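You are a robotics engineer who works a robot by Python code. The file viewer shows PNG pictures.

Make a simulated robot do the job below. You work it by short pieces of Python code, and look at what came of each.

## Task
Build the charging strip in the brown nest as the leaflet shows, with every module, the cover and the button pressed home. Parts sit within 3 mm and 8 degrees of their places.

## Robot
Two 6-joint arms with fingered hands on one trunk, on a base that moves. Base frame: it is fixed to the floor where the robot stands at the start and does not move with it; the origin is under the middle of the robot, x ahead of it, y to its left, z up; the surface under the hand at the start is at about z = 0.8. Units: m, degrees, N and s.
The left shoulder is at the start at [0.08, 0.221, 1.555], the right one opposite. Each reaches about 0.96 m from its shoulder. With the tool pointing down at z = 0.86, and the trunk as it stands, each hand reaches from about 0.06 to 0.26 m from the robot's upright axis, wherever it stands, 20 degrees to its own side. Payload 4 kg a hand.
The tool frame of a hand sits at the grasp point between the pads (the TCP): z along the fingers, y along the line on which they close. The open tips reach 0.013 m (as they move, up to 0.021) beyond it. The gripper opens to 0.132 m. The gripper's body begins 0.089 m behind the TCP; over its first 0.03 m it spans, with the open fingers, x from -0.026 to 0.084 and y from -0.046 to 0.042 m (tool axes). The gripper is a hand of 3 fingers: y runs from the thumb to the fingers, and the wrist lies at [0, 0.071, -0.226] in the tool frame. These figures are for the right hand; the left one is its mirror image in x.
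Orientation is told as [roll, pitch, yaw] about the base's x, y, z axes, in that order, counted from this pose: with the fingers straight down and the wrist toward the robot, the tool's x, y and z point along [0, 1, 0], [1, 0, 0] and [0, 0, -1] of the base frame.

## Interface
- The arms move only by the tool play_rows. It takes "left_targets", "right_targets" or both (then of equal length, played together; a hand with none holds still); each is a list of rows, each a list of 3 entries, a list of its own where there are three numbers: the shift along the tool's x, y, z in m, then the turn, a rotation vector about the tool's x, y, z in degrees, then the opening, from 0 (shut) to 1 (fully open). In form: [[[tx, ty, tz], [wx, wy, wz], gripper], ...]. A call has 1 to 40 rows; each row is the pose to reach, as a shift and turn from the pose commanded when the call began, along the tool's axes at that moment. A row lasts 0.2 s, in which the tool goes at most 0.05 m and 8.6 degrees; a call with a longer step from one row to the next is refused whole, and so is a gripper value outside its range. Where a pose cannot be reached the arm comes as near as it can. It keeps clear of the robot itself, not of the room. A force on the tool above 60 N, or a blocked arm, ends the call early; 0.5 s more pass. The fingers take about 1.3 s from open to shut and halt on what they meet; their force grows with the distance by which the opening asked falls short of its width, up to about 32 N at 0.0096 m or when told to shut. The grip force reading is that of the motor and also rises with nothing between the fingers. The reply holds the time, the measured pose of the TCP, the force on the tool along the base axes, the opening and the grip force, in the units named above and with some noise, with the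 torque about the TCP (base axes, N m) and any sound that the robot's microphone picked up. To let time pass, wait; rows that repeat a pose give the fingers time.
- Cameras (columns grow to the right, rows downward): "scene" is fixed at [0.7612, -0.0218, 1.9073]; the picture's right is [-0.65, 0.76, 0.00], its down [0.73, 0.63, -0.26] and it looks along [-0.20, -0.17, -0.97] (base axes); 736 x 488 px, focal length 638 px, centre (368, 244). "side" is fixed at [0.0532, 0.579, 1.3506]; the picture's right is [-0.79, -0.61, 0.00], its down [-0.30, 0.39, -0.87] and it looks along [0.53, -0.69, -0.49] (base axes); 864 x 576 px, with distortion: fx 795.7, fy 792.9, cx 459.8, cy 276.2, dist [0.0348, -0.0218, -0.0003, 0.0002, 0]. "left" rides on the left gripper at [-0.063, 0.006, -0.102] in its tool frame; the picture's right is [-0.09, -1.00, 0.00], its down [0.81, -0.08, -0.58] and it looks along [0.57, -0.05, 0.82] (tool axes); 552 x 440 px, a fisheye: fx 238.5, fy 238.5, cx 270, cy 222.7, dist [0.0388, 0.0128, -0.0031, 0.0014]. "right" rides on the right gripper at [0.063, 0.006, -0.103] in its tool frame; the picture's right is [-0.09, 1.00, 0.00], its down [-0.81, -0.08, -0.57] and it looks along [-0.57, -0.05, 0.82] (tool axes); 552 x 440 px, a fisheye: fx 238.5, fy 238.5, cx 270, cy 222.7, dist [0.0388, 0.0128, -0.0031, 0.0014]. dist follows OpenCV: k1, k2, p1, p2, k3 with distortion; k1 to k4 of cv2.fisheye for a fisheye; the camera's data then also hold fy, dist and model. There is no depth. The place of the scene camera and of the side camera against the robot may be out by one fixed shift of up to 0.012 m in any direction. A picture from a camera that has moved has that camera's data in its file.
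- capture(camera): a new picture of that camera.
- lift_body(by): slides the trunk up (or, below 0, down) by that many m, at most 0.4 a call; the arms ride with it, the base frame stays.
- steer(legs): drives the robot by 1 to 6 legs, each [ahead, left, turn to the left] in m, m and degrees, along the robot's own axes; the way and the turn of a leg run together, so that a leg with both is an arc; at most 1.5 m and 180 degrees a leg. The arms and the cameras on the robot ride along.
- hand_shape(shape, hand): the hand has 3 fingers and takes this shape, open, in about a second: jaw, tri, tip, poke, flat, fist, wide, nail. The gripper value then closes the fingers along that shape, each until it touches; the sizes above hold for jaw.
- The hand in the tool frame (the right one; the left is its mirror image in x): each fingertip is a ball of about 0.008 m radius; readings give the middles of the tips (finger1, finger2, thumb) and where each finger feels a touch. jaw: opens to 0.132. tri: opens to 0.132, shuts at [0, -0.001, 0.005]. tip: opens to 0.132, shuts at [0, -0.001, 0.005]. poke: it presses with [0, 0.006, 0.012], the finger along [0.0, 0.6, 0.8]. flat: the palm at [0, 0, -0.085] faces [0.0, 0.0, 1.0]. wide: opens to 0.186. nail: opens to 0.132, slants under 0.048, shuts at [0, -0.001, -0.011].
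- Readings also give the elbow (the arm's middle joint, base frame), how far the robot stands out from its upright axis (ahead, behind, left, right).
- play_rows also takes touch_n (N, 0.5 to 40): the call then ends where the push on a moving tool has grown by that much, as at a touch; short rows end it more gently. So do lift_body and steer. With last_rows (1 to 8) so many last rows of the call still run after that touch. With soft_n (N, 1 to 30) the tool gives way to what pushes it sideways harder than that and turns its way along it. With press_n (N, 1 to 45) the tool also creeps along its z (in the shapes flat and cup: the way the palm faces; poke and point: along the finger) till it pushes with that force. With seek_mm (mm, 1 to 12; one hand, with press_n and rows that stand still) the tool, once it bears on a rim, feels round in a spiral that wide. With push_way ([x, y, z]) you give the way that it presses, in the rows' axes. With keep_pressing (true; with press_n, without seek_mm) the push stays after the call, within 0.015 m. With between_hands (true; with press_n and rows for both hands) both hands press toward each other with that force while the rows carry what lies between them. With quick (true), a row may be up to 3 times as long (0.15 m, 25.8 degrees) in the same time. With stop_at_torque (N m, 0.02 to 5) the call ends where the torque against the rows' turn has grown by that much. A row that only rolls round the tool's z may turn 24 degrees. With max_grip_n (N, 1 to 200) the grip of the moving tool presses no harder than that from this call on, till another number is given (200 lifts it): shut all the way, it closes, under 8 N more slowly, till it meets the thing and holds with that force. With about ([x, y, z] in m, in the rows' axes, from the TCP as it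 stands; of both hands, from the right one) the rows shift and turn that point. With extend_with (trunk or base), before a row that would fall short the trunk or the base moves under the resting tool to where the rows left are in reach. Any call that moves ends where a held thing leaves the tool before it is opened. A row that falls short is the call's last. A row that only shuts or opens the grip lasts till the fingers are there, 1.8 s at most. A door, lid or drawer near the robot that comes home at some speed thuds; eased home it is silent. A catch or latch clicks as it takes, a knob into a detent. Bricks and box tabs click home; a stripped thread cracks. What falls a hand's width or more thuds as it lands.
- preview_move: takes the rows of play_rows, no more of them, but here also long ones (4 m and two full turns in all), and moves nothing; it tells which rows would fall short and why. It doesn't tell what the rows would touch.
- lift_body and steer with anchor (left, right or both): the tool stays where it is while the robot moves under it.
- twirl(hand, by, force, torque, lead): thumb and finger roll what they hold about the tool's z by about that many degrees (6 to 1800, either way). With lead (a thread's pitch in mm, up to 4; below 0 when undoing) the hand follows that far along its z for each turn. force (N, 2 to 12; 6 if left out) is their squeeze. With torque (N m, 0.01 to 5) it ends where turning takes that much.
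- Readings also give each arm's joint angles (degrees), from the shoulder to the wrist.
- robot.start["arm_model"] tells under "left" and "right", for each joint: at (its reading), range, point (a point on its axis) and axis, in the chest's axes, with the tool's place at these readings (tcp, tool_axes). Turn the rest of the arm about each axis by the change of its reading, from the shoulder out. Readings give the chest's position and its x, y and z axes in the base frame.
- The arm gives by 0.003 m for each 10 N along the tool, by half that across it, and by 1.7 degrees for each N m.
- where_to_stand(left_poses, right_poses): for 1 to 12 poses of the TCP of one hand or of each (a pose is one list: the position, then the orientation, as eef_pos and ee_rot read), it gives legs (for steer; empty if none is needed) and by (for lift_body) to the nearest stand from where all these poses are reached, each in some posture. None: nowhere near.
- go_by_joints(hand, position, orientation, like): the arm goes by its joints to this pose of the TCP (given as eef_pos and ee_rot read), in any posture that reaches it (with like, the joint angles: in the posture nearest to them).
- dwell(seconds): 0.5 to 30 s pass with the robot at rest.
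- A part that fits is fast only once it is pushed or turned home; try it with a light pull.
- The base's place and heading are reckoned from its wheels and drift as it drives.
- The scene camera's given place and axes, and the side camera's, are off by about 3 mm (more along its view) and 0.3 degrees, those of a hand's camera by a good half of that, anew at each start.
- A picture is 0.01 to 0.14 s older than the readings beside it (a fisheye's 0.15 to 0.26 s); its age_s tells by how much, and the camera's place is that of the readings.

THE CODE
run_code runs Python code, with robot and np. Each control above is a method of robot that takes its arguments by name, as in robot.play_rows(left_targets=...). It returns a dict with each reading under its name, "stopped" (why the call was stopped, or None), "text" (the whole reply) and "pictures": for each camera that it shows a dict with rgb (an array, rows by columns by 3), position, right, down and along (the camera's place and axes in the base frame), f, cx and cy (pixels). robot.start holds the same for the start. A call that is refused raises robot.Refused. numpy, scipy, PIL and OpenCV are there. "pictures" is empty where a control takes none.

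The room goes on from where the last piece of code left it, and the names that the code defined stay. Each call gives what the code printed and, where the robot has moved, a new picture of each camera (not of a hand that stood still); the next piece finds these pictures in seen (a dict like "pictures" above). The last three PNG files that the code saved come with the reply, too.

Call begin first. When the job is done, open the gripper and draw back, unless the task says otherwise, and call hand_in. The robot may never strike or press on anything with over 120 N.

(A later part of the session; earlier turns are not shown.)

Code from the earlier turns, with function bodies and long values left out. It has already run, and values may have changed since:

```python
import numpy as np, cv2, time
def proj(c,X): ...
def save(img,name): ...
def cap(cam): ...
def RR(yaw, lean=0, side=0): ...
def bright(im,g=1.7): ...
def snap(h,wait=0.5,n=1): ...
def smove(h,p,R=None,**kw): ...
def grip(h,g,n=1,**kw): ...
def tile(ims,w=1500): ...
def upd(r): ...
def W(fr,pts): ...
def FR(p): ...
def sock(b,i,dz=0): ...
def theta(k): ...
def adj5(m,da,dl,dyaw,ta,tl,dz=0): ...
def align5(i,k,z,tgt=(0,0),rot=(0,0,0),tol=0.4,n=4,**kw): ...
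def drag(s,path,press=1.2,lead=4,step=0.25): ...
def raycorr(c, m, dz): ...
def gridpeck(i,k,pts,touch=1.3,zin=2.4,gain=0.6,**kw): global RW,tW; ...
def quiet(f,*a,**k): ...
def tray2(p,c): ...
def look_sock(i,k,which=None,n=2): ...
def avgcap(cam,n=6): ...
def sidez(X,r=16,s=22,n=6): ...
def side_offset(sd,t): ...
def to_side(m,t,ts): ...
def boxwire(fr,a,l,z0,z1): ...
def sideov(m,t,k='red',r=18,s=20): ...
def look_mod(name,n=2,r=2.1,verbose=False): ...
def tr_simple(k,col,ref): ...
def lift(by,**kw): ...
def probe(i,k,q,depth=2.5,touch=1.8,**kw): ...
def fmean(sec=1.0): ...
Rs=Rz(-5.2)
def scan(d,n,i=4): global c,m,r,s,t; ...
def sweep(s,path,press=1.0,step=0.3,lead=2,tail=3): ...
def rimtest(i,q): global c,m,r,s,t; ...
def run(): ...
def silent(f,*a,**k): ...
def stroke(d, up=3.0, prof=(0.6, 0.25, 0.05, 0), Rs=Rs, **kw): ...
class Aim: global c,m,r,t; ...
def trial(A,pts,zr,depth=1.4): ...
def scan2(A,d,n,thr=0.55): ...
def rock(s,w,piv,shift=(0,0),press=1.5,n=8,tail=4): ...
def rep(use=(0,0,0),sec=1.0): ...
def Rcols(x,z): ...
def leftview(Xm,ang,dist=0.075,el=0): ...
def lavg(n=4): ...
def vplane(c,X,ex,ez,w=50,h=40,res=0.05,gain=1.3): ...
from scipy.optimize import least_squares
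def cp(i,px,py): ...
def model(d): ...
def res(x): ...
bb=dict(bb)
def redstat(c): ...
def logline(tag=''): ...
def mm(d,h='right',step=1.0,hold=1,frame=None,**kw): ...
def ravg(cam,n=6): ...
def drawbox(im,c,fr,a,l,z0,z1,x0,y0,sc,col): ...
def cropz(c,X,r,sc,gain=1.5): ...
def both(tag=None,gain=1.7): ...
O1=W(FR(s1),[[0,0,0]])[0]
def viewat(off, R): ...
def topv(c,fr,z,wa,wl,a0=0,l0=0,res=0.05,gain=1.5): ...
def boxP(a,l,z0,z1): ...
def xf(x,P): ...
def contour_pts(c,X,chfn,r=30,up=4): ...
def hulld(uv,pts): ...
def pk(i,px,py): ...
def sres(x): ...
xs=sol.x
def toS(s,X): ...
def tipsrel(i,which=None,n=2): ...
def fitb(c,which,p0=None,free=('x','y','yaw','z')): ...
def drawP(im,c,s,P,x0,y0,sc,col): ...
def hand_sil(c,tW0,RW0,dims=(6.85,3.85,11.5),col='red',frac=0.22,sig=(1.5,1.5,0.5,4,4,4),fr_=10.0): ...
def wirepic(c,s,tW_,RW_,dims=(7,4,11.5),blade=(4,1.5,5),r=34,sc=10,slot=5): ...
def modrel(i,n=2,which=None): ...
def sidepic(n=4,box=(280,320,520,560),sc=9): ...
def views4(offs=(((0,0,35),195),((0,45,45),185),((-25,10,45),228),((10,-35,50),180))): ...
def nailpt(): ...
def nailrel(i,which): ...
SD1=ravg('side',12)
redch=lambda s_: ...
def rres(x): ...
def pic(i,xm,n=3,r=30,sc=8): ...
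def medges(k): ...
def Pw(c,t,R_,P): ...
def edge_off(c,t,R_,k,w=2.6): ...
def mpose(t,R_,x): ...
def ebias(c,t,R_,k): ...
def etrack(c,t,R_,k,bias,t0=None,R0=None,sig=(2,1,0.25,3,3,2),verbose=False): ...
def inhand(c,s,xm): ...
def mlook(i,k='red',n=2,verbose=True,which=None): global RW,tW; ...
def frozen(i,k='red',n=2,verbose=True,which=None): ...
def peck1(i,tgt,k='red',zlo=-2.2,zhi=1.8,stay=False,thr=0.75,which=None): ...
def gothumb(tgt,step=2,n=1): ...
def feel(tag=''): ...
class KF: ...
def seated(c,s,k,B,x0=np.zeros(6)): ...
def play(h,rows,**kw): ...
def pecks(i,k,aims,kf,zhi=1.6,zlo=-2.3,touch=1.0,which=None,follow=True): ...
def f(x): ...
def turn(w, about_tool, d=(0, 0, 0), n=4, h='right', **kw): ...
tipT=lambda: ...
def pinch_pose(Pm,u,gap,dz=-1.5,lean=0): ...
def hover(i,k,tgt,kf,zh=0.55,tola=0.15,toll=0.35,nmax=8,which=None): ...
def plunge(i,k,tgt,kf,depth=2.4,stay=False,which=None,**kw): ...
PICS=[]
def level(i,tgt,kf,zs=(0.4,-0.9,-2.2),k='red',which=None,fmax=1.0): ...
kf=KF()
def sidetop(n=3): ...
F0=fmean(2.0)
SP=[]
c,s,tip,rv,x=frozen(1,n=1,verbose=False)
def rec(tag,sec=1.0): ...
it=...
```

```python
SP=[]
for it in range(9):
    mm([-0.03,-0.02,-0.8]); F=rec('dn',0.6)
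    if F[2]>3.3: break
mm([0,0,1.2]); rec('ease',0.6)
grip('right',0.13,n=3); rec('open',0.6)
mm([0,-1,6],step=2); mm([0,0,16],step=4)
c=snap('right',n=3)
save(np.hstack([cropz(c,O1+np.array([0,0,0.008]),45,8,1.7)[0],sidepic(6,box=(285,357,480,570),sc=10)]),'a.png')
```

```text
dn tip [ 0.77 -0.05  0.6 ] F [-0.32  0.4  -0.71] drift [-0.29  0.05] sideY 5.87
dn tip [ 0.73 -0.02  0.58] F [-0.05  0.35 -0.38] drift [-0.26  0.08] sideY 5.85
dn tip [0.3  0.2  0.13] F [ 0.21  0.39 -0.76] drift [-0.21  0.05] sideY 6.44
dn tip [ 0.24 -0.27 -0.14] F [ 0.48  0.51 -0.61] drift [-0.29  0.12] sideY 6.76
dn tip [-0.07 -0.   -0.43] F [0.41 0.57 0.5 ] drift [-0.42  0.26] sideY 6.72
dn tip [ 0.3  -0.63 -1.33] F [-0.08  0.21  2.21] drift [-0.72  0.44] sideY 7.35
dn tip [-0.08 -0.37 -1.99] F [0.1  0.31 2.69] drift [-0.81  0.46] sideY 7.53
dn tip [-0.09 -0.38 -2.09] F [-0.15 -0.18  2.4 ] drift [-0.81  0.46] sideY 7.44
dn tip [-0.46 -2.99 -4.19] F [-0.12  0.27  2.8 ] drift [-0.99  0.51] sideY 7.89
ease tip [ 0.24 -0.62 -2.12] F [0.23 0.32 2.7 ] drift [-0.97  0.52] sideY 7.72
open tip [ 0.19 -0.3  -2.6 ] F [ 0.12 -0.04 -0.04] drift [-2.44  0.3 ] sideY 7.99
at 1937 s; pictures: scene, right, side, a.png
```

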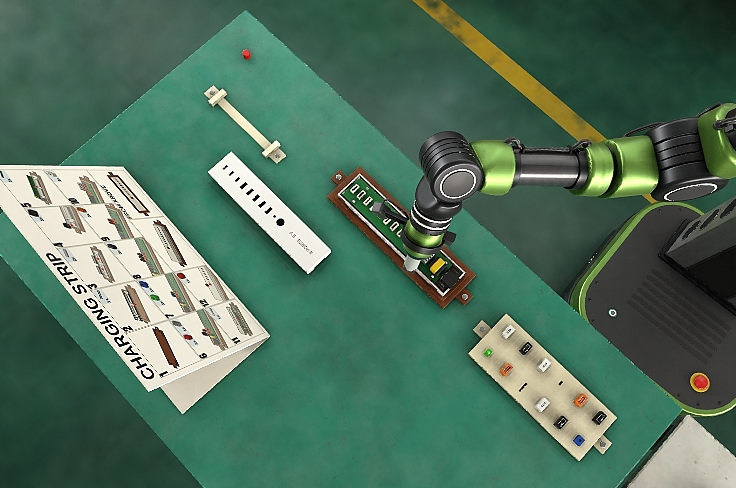

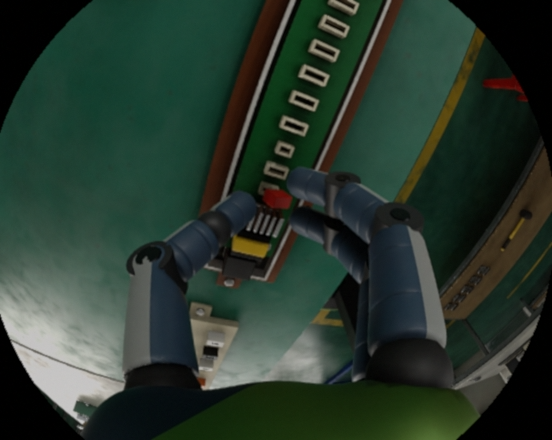

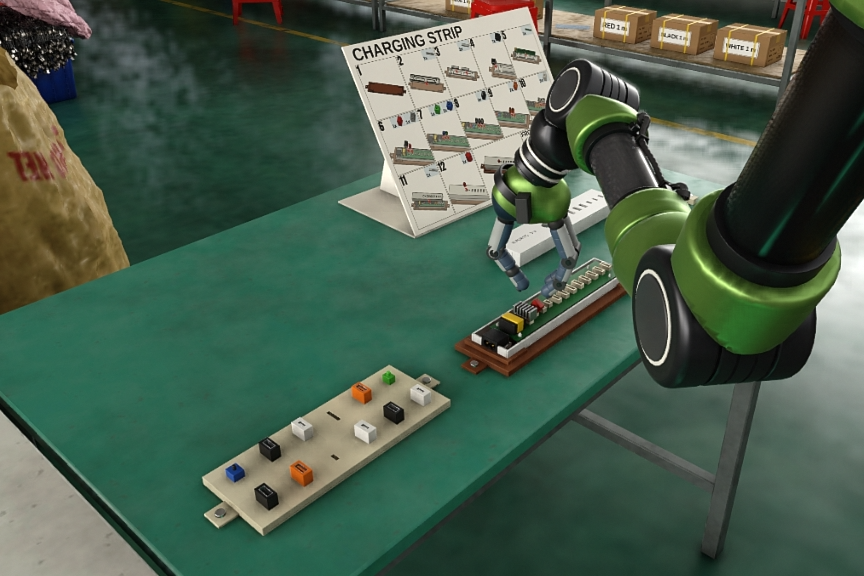

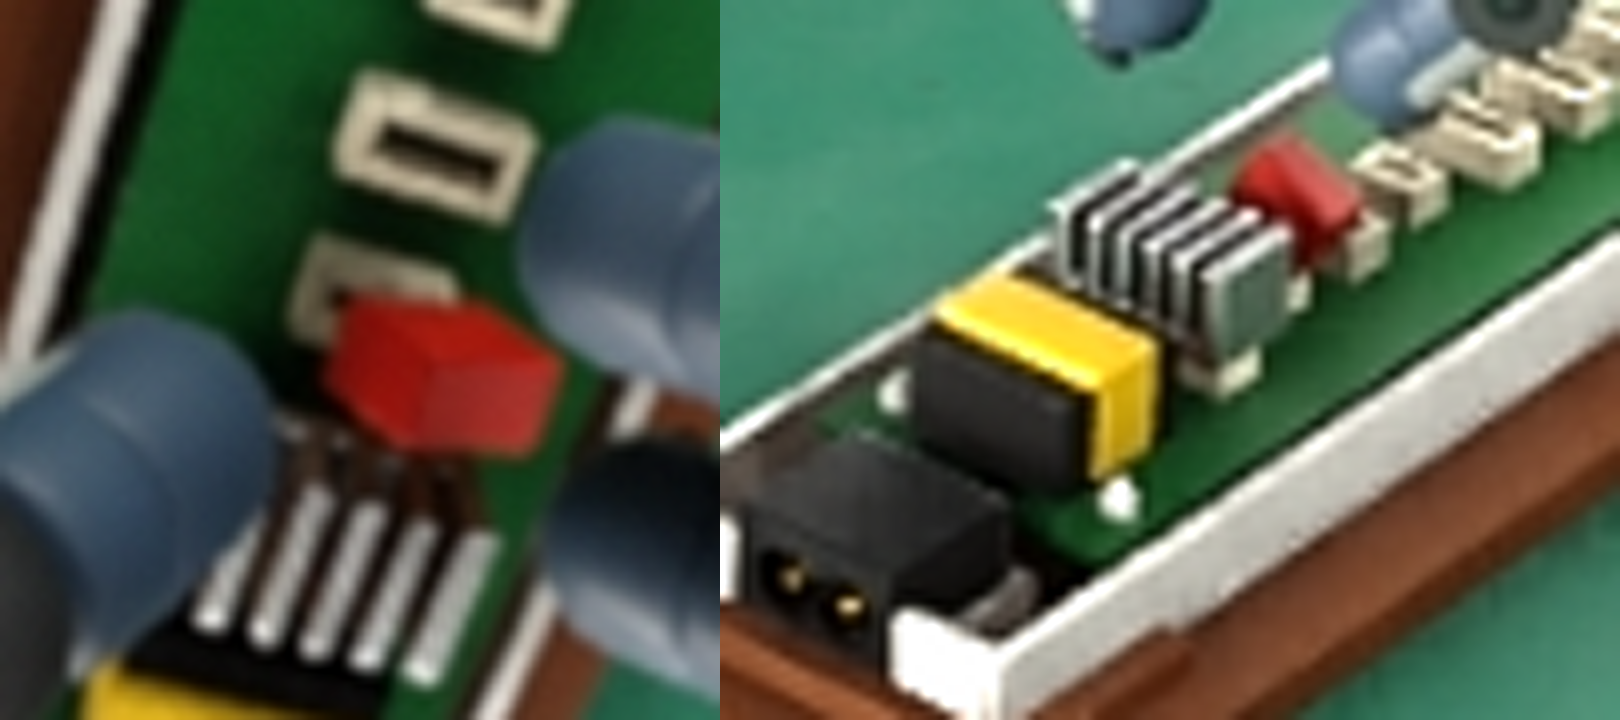

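```python
mm([0,0,8],step=4); grip('right',0.9,n=2)
V3=views4((((0,0,35),195),((0,45,45),185),((-25,10,45),228),((10,-35,50),180)))
SS3=[sock(b,1) for c,b in V3]
for c,b in V3: print({k:round(float(b[k]),2) for k in ('x','y','yaw','z','_n','_e')})
CP3=[contour_pts(c,W(FR(s),[[-4,0,9]])[0],lambda s_:s_[...,0]-1.15*s_[...,1],r=26) for (c,b),s in zip(V3,SS3)]
def rres(x):
    P=xf(x,boxP(6.64,3.94,0.0,11.3))
    return np.concatenate([hulld(proj(c,W(FR(s),P)),k) for (c,b),s,k in zip(V3,SS3,CP3)])
sol=least_squares(rres,[-2,0,3.5,0,-25,0],loss='soft_l1',f_scale=0.4); xr=sol.x; print('red',np.round(xr,2),np.std(sol.fun))
print('blade corners',np.round(xf(xr,boxP(4,1.5,-5,-5))[:4],1)); print('top',np.round(xf(xr,boxP(7,4,11.3,11.3))[:4],1)); print('bottom',np.round(xf(xr,boxP(7,4,0,0))[:4],1))
ims=[]
for (c,b),s in zip(V3,SS3):
    im,x0,y0=cropz(c,W(FR(s),[[0,0,6]])[0],34,10,1.7); drawP(im,c,s,xf(xr,boxP(6.64,3.94,0,11.3)),x0,y0,10,(0,255,0)); ims.append(im)
save(np.vstack([np.hstack(ims[:2]),np.hstack(ims[2:])]),'a.png')
```

```text
{'x': 481.91, 'y': -173.35, 'yaw': -5.08, 'z': 821.31, '_n': 312.0, '_e': 0.13}
{'x': 481.61, 'y': -172.37, 'yaw': -5.23, 'z': 815.29, '_n': 39.0, '_e': 0.1}
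{'x': 482.7, 'y': -174.48, 'yaw': -5.19, 'z': 821.44, '_n': 441.0, '_e': 0.12}
{'x': 482.4, 'y': -173.53, 'yaw': -5.14, 'z': 821.92, '_n': 436.0, '_e': 0.11}
red [ -2.31  -2.05   9.06  10.68 -20.     2.25] 1.2075795571085508
blade corners [[ 2.9  0.6  6.1]
 [ 3.2 -2.4  5.6]
 [-4.3 -2.7  2.8]
 [-4.6  0.3  3.3]]
top [[  0.1  -0.1  22.6]
 [  1.   -7.9  21.2]
 [-12.2  -8.5  16.4]
 [-13.   -0.6  17.8]]
bottom [[ 3.9  2.1 12.2]
 [ 4.7 -5.7 10.8]
 [-8.5 -6.2  6. ]
 [-9.3  1.6  7.4]]
at 1950 s; pictures: scene, right, side, a.png
```

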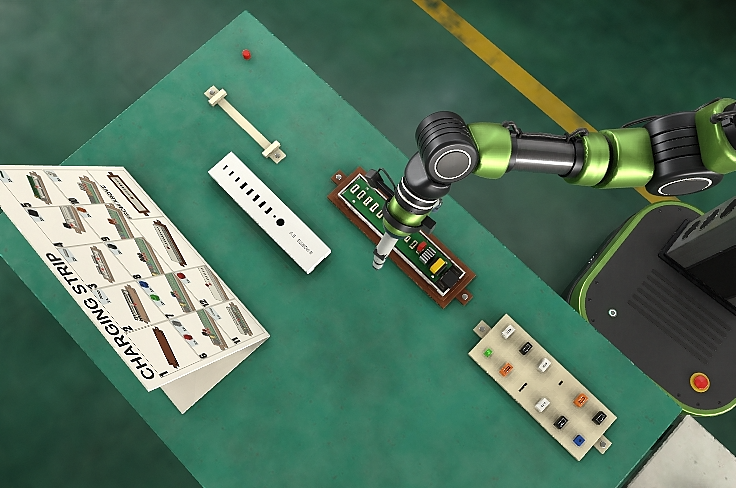

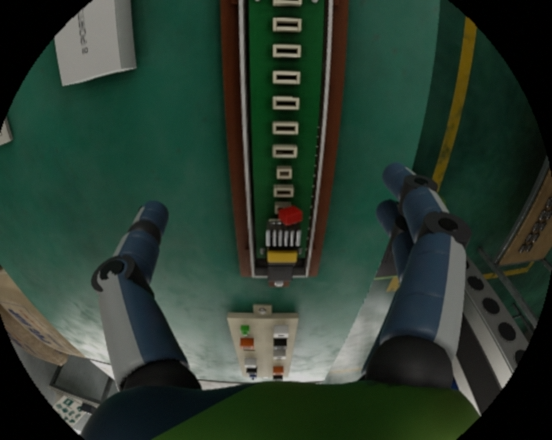

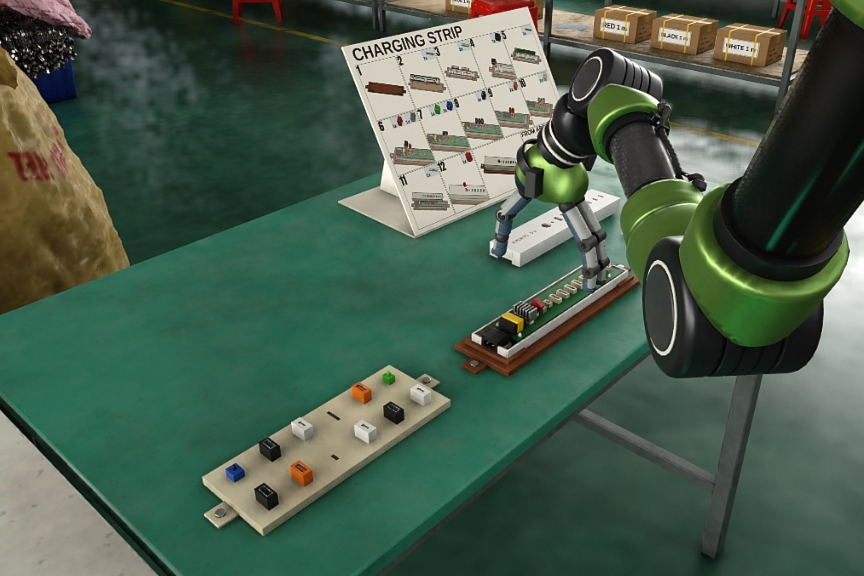

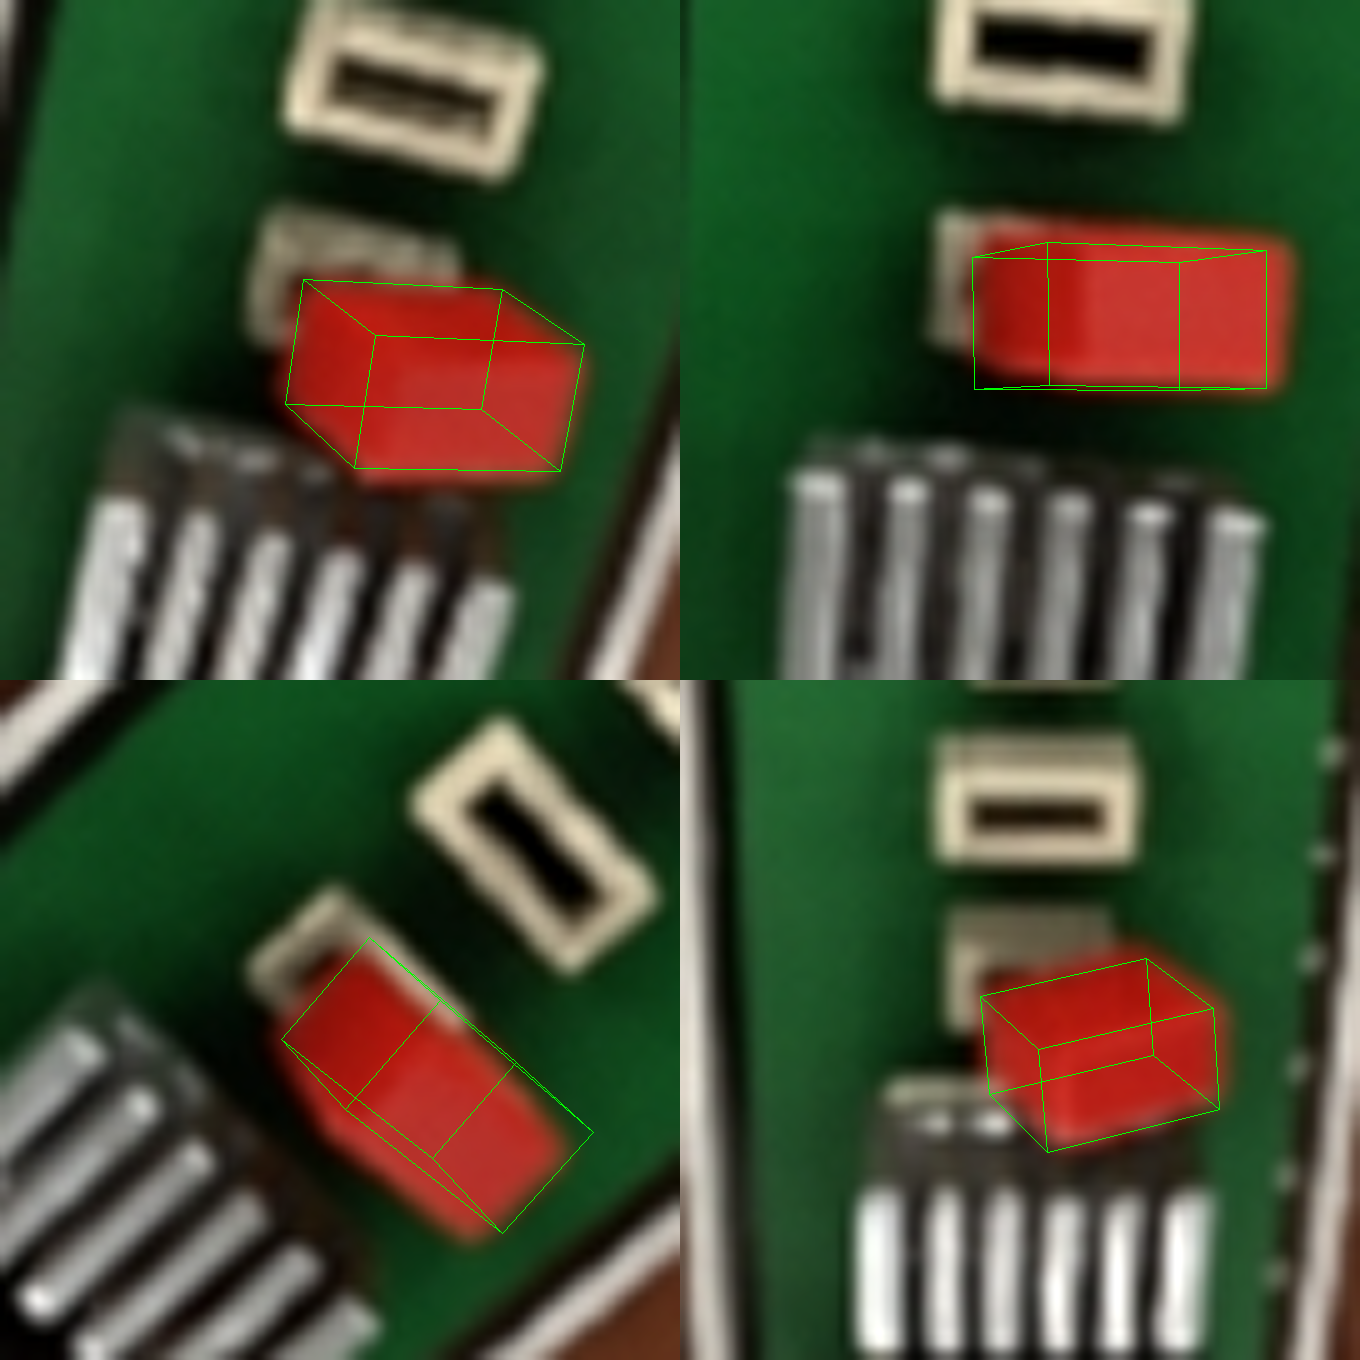

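```python
V3=[(c,fitb(c,range(2,11),free=('x','y','yaw','z') if j!=1 else ('x','y','yaw'),p0=dict(bb,z=821.6))) for j,(c,b) in enumerate(V3)]
SS3=[sock(b,1) for c,b in V3]
for c,b in V3: print({k:round(float(b[k]),2) for k in ('x','y','yaw','z','ta','_n','_e')})
for j in (0,2,3):
    b=fitb(V3[j][0],range(2,12),free=('x','y','yaw','z','ta','tl')); print({k:round(float(b[k]),2) for k in ('x','y','yaw','z','ta','tl','_n','_e')})
CP3=[contour_pts(c,W(FR(s),[[-4,0,9]])[0],lambda s_:s_[...,0]-1.15*s_[...,1],r=26) for (c,b),s in zip(V3,SS3)]
sol=least_squares(rres,[-2,0,3.5,0,-25,0],loss='soft_l1',f_scale=0.4); xr=sol.x; print('red',np.round(xr,2),np.std(sol.fun))
print('blade corners',np.round(xf(xr,boxP(4,1.5,-5,-5))[:4],1)); print('top',np.round(xf(xr,boxP(7,4,11.3,11.3))[:4],1)); print('bottom',np.round(xf(xr,boxP(7,4,0,0))[:4],1))
ims=[]
for (c,b),s in zip(V3,SS3):
    im,x0,y0=cropz(c,W(FR(s),[[0,8,6]])[0],48,7,1.7); drawP(im,c,s,xf(xr,boxP(6.64,3.94,0,11.3)),x0,y0,7,(0,255,0)); drawP(im,c,s,xf(xs,boxP(xs[6],xs[7],0,xs[8])),x0,y0,7,(255,255,0)); ims.append(im)
save(np.vstack([np.hstack(ims[:2]),np.hstack(ims[2:])]),'a.png')
SD2=ravg('side',12)
save(np.hstack([cv2.resize(bright(x_['rgb'][285:360,478:553],1.4),None,fx=10,fy=10,interpolation=cv2.INTER_CUBIC) for x_ in (SD1,SD2)]),'b.png')
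```

```text
{'x': 481.93, 'y': -173.34, 'yaw': -5.07, 'z': 821.4, 'ta': -0.14, '_n': 366.0, '_e': 0.13}
{'x': 482.13, 'y': -173.02, 'yaw': -5.14, 'z': 821.6, 'ta': -0.14, '_n': 31.0, '_e': 0.17}
{'x': 482.68, 'y': -174.54, 'yaw': -5.19, 'z': 821.31, 'ta': -0.14, '_n': 495.0, '_e': 0.13}
{'x': 482.44, 'y': -173.53, 'yaw': -5.16, 'z': 822.04, 'ta': -0.14, '_n': 490.0, '_e': 0.12}
{'x': 481.92, 'y': -173.34, 'yaw': -5.1, 'z': 821.42, 'ta': 0.04, 'tl': 0.08, '_n': 367.0, '_e': 0.13}
{'x': 482.65, 'y': -174.58, 'yaw': -5.13, 'z': 820.92, 'ta': -0.47, 'tl': -0.57, '_n': 495.0, '_e': 0.1}
{'x': 482.53, 'y': -173.53, 'yaw': -5.2, 'z': 822.06, 'ta': 0.19, 'tl': -0.98, '_n': 490.0, '_e': 0.1}
red [ -2.41  -2.3    9.32  10.35 -18.41   2.51] 1.301533861947352
blade corners [[ 2.7  0.3  6.2]
 [ 3.  -2.6  5.7]
 [-4.5 -3.   3.1]
 [-4.8 -0.   3.6]]
top [[  0.4  -0.3  22.8]
 [  1.2  -8.1  21.4]
 [-12.1  -8.7  17. ]
 [-12.9  -0.9  18.3]]
bottom [[ 3.8  1.9 12.2]
 [ 4.6 -5.9 10.8]
 [-8.7 -6.5  6.4]
 [-9.4  1.3  7.8]]
at 1950 s; pictures: a.png, b.png
```

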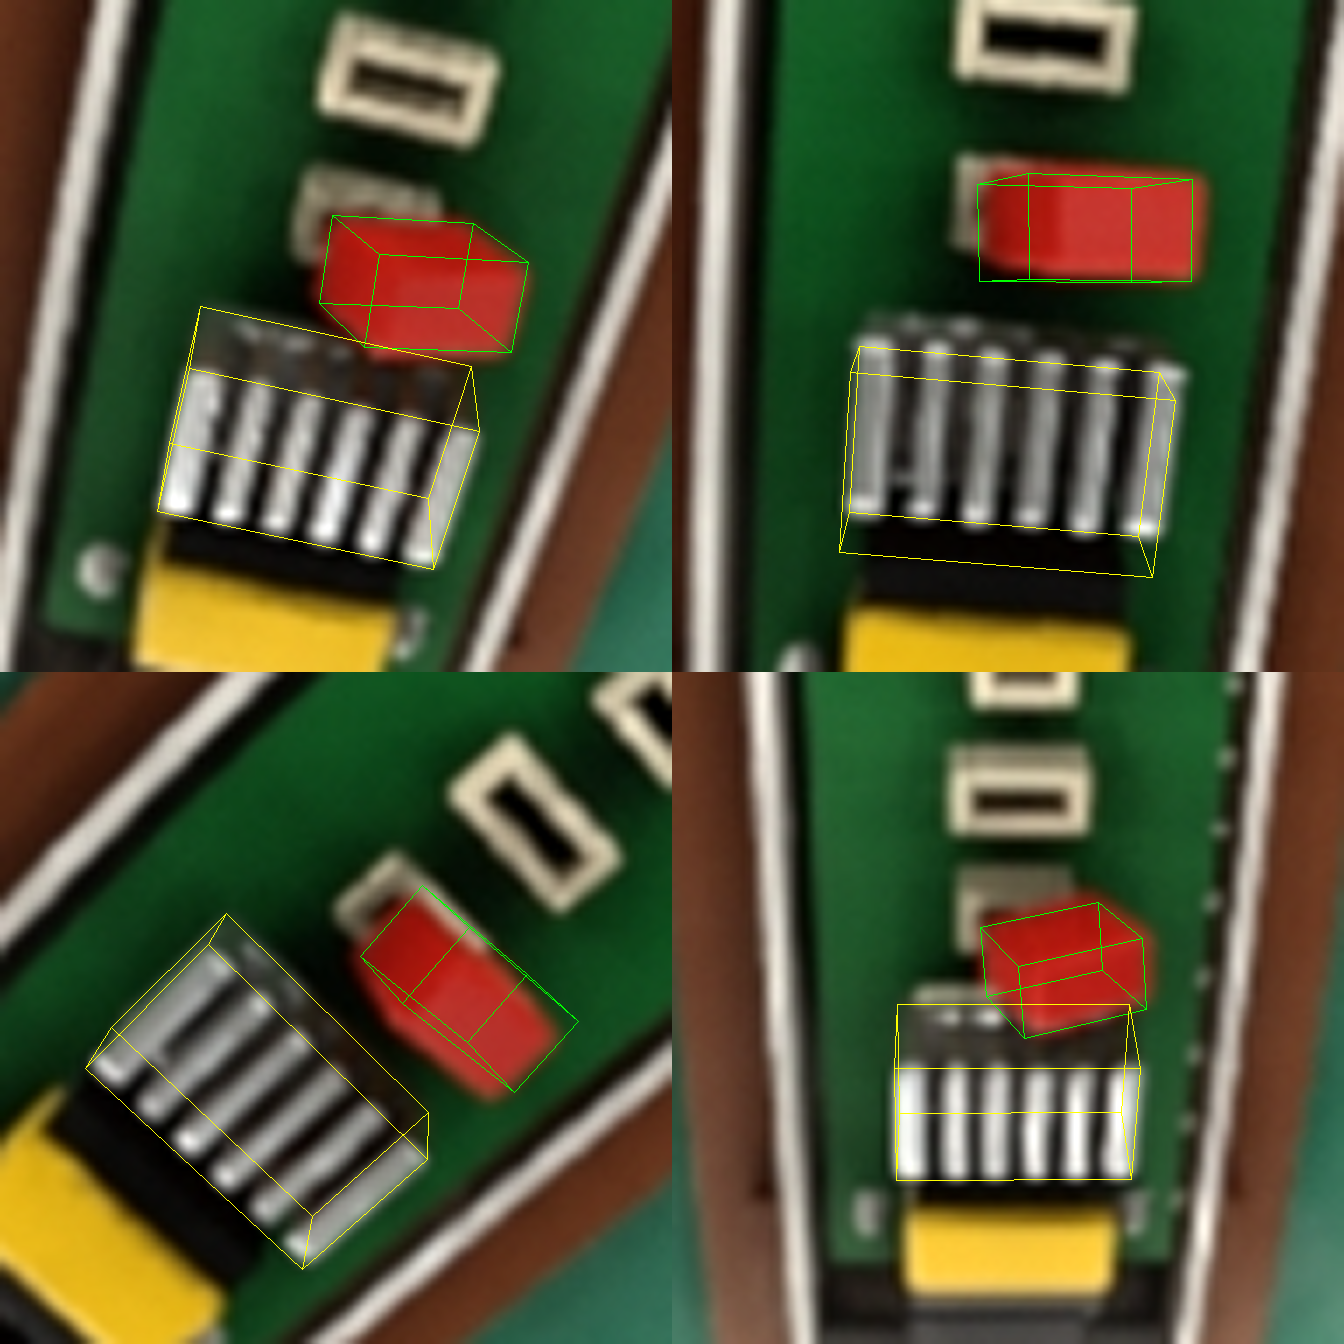

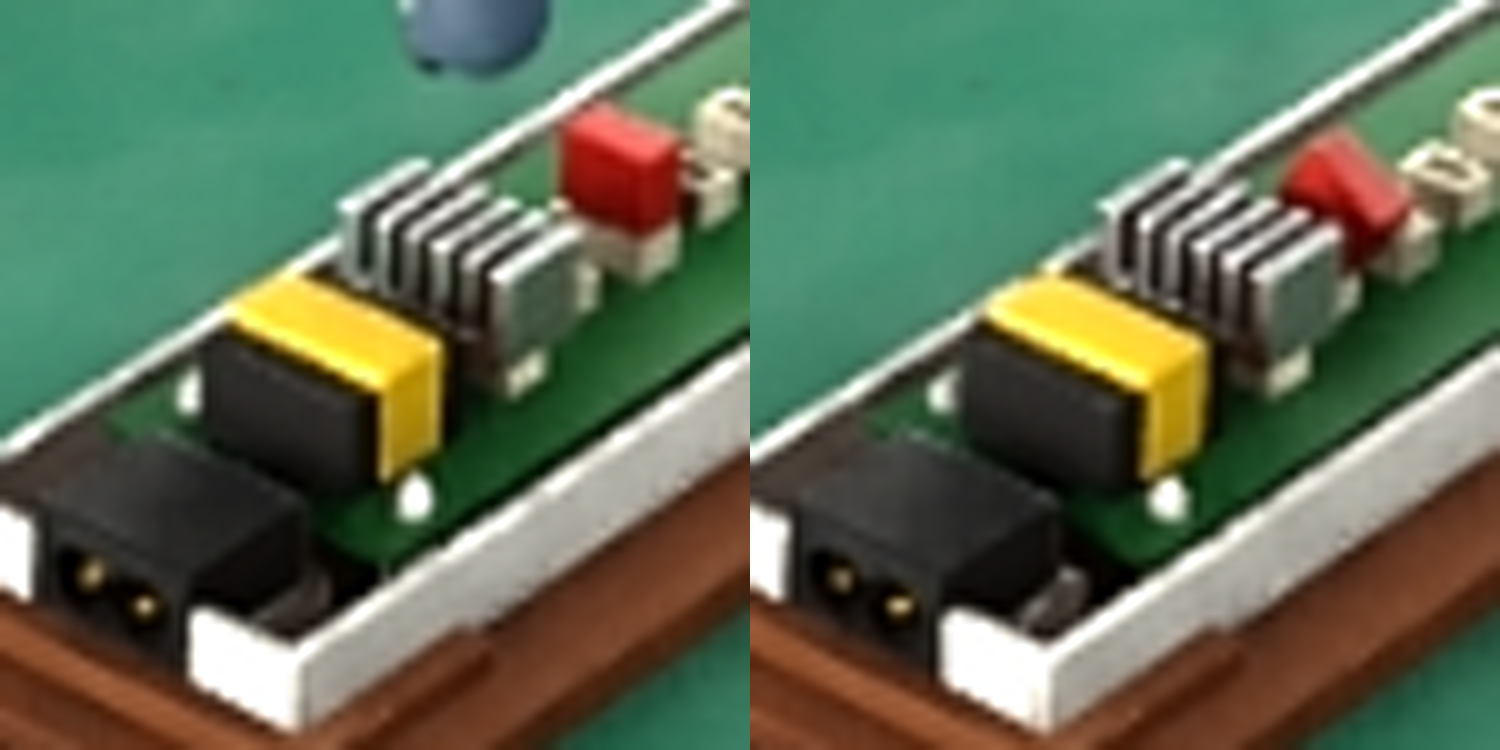

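```python
c=V3[1][0]; best=None
for dy in (-4,-3,-2,-1,0):
    b=fitb(c,range(2,8),free=('x','y','yaw'),p0=dict(bb,z=821.6,x=482.3,y=-173.5+dy))
    if best is None or b['_n']>best['_n']: best=b
print({k:round(float(best[k]),2) for k in ('x','y','yaw','z','_n','_e')}); V3[1]=(c,best); SS3=[sock(b,1) for c,b in V3]
CP3=[contour_pts(c,W(FR(s),[[-4,0,9]])[0],lambda s_:s_[...,0]-1.15*s_[...,1],r=26) for (c,b),s in zip(V3,SS3)]
sol=least_squares(rres,[-2,0,3.5,0,-25,0],loss='soft_l1',f_scale=0.4); xr=sol.x; print('red',np.round(xr,2),np.std(sol.fun))
print('blade corners',np.round(xf(xr,boxP(4,1.5,-5,-5))[:4],1).tolist()); print('top',np.round(xf(xr,boxP(7,4,11.3,11.3))[:4],1).tolist()); print('bottom',np.round(xf(xr,boxP(7,4,0,0))[:4],1).tolist())
ims=[]
for (c,b),s in zip(V3,SS3):
    im,x0,y0=cropz(c,W(FR(s),[[0,0,6]])[0],30,11,1.7); drawP(im,c,s,xf(xr,boxP(6.64,3.94,0,11.3)),x0,y0,11,(0,255,0)); drawP(im,c,s,boxP(4.25,1.75,0,0),x0,y0,11,(0,255,255)); ims.append(im)
save(np.vstack([np.hstack(ims[:2]),np.hstack(ims[2:])]),'a.png')
```

```text
{'x': 481.66, 'y': -175.76, 'yaw': -5.02, 'z': 821.6, '_n': 190.0, '_e': 0.26}
red [ -2.31  -0.41   4.78   4.16 -25.54   1.62] 0.31220148211450877
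blade corners [[3.3, 1.6, 2.1], [3.5, -1.4, 1.9], [-3.7, -1.6, -1.5], [-3.9, 1.4, -1.3]]
top [[-1.1, 2.8, 18.2], [-0.6, -5.2, 17.7], [-13.2, -5.5, 11.7], [-13.7, 2.4, 12.2]]
bottom [[3.8, 3.8, 8.1], [4.2, -4.2, 7.5], [-8.4, -4.6, 1.5], [-8.9, 3.4, 2.0]]
at 1950 s; pictures: a.png
```

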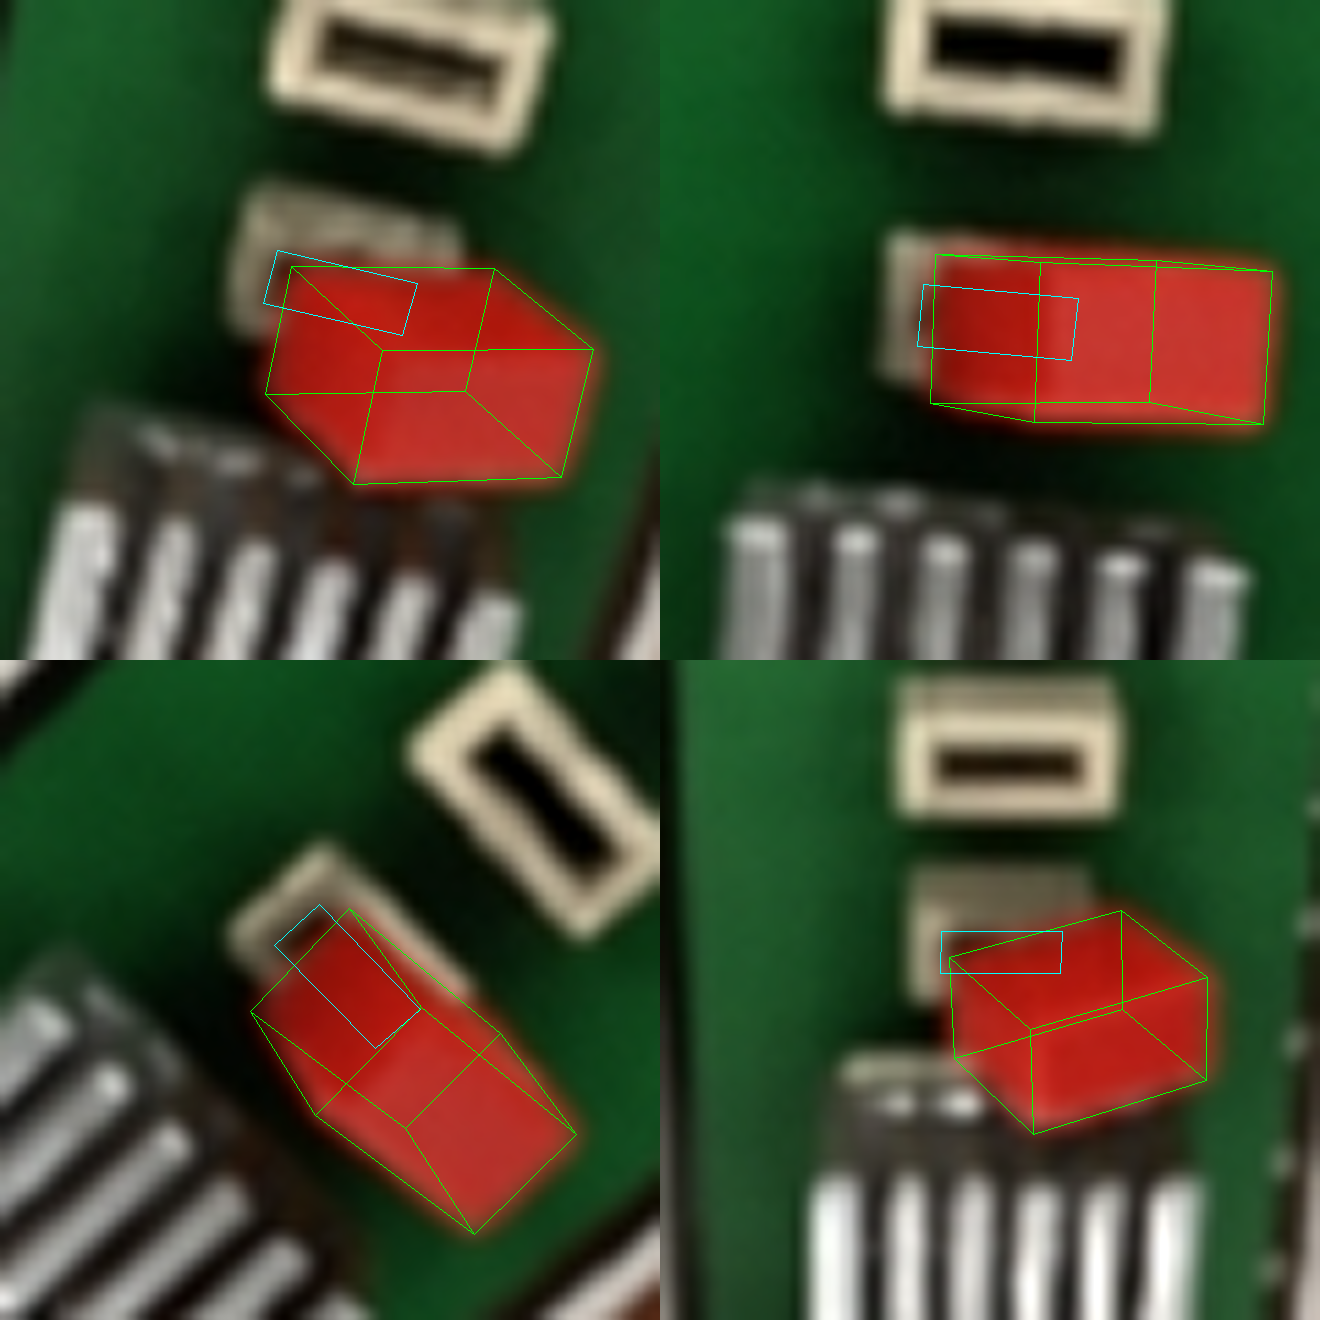

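```python
grip('right',0.42,n=2)
NP=np.array([0.0003,-0.0364-0.0035,0.004+0.0098])
def nailpt(): return NP
Rp=RR(175)
tipc=xf(xr,np.array([[0,0,-5.]]))[0]; topc=xf(xr,np.array([[0,0,11.3]]))[0]; nrm=(topc-tipc)/16.3; print(tipc,topc,nrm)
bb=dict(bb,x=482.3,y=-174.0,z=821.5)
O1=W(FR(sock(bb,1)),[[0,0,0]])[0]
smove('right',O1+Rs@(topc+[0,0,16])/1000-Rp@NP,Rp,step=0.012,hold=1)
kf=KF()
for tg in (topc+[0,0,10],topc+nrm*3.5,topc+nrm*2.5):
    c,s,q,b=nailrel(1,range(2,10)); kf.obs(q); print(np.round(q,2),b['_n']); kf.go(tg,step=2,touch_n=1.5)
F0=fmean(1.0)
def tp_(sec=0.6,i=1):
    r=robot.dwell(seconds=sec); upd(r); F=Rs.T@(np.array(r['right_mean force'])-F0); tc=r.get('right_touch')
    c,s,q,b=nailrel(i,range(i+1,min(12,i+9)))
    tt=None if not tc or tc[2] is None else np.round(toS(s,c['tp']+c['tR']@np.array(tc[2])),1)
    print('nail',np.round(q,2),'F',np.round(F,2),'touch',tt, None if not tc else tc[2])
    a=cropz(c,W(FR(s),[[-2,0,9]])[0],30,6,1.9)[0]
    PICS.append(np.vstack([a,sidepic(3,box=(288,318,518,548),sc=12)]))
    return F,q
PICS=[]
for it in range(7):
    F,q=tp_()
    if F@nrm>0.8: break
    mm(-nrm*0.9)
save(tile(PICS[-4:]),'a.png')
```

```text
[-0.1688  0.0136  0.2832] [-7.1416 -1.3661 14.9518] [-0.4278 -0.0846  0.8999]
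[-6.44 -1.62 30.84] 418
[-7.34 -1.36 24.77] 409
[-8.32 -2.24 18.04] 403
nail [-8.82 -1.92 17.7 ] F [ 0.04 -0.17  0.2 ] touch None None
nail [-7.97 -1.68 16.46] F [0.22 0.04 0.4 ] touch None None
nail [-7.96 -1.68 16.47] F [0.33 0.06 0.68] touch None None
nail [-7.22 -1.15 15.3 ] F [-0.51  0.09  1.27] touch [-6.6  2.4 15.1] [-0.0033, -0.0405, 0.014]
at 1966 s; pictures: scene, right, side, a.png
```

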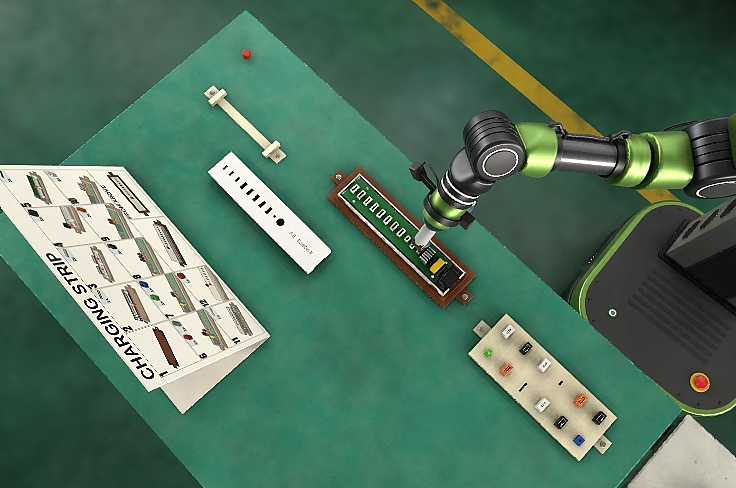

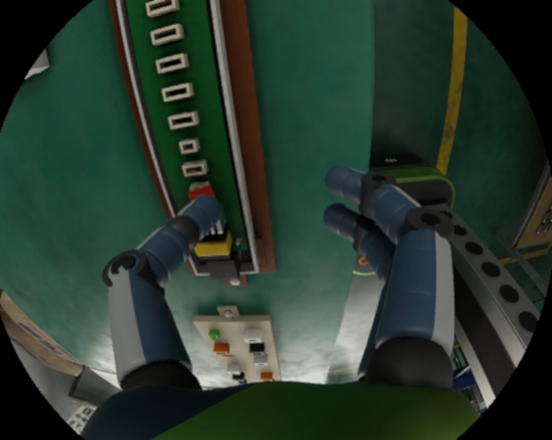

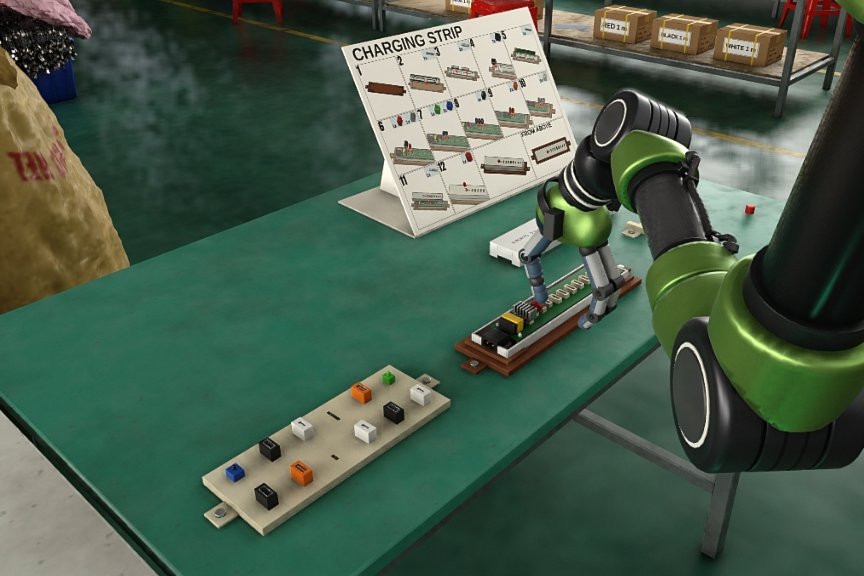

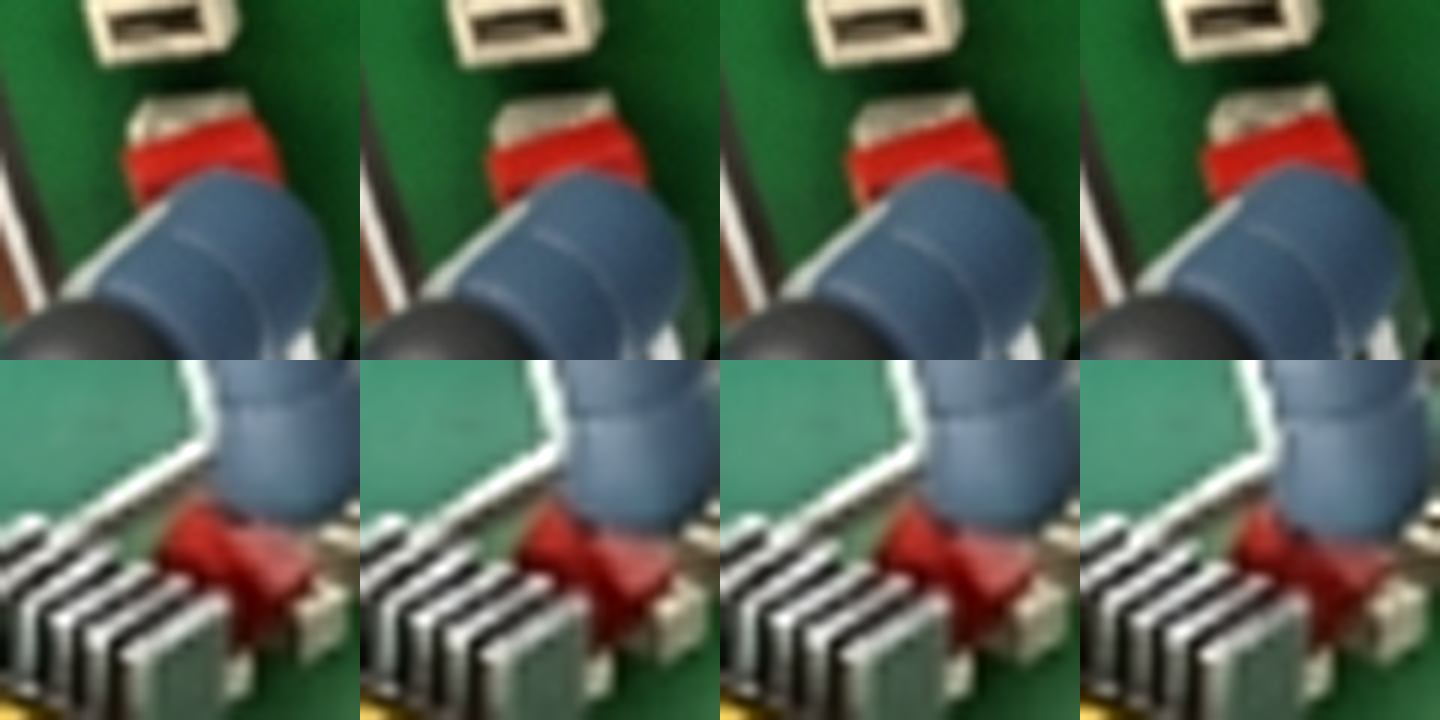

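```python
PICS=[]; R_=16.2; ang=np.radians(np.array([-24,-18,-12,-6,0.]))
for j in range(4):
    d=np.array([R_*(np.sin(ang[j+1])-np.sin(ang[j])),0.3,R_*(np.cos(ang[j+1])-np.cos(ang[j]))-0.2])
    mm(d,step=0.9); F,q=tp_()
    if np.linalg.norm(F)>5: break
save(tile(PICS),'a.png')
```

```text
nail [-6.11 -1.09 15.55] F [0.04 0.11 0.72] touch [-5.6  3.1 15. ] [-0.0039, -0.0404, 0.0143]
nail [-4.73 -0.75 16.4 ] F [-0.57  0.01  2.67] touch [-4.8 -0.1 16.1] [-0.0003, -0.0398, 0.0141]
nail [-2.82 -0.76 16.74] F [-0.47 -0.35  1.47] touch [-1.5 -0.7 16.2] [0.0002, -0.0412, 0.0143]
nail [-0.94 -0.38 16.66] F [-0.09 -0.51  3.58] touch [-0.4 -4.4 16.5] [0.0043, -0.0404, 0.014]
at 1974 s; pictures: scene, right, side, a.png
```

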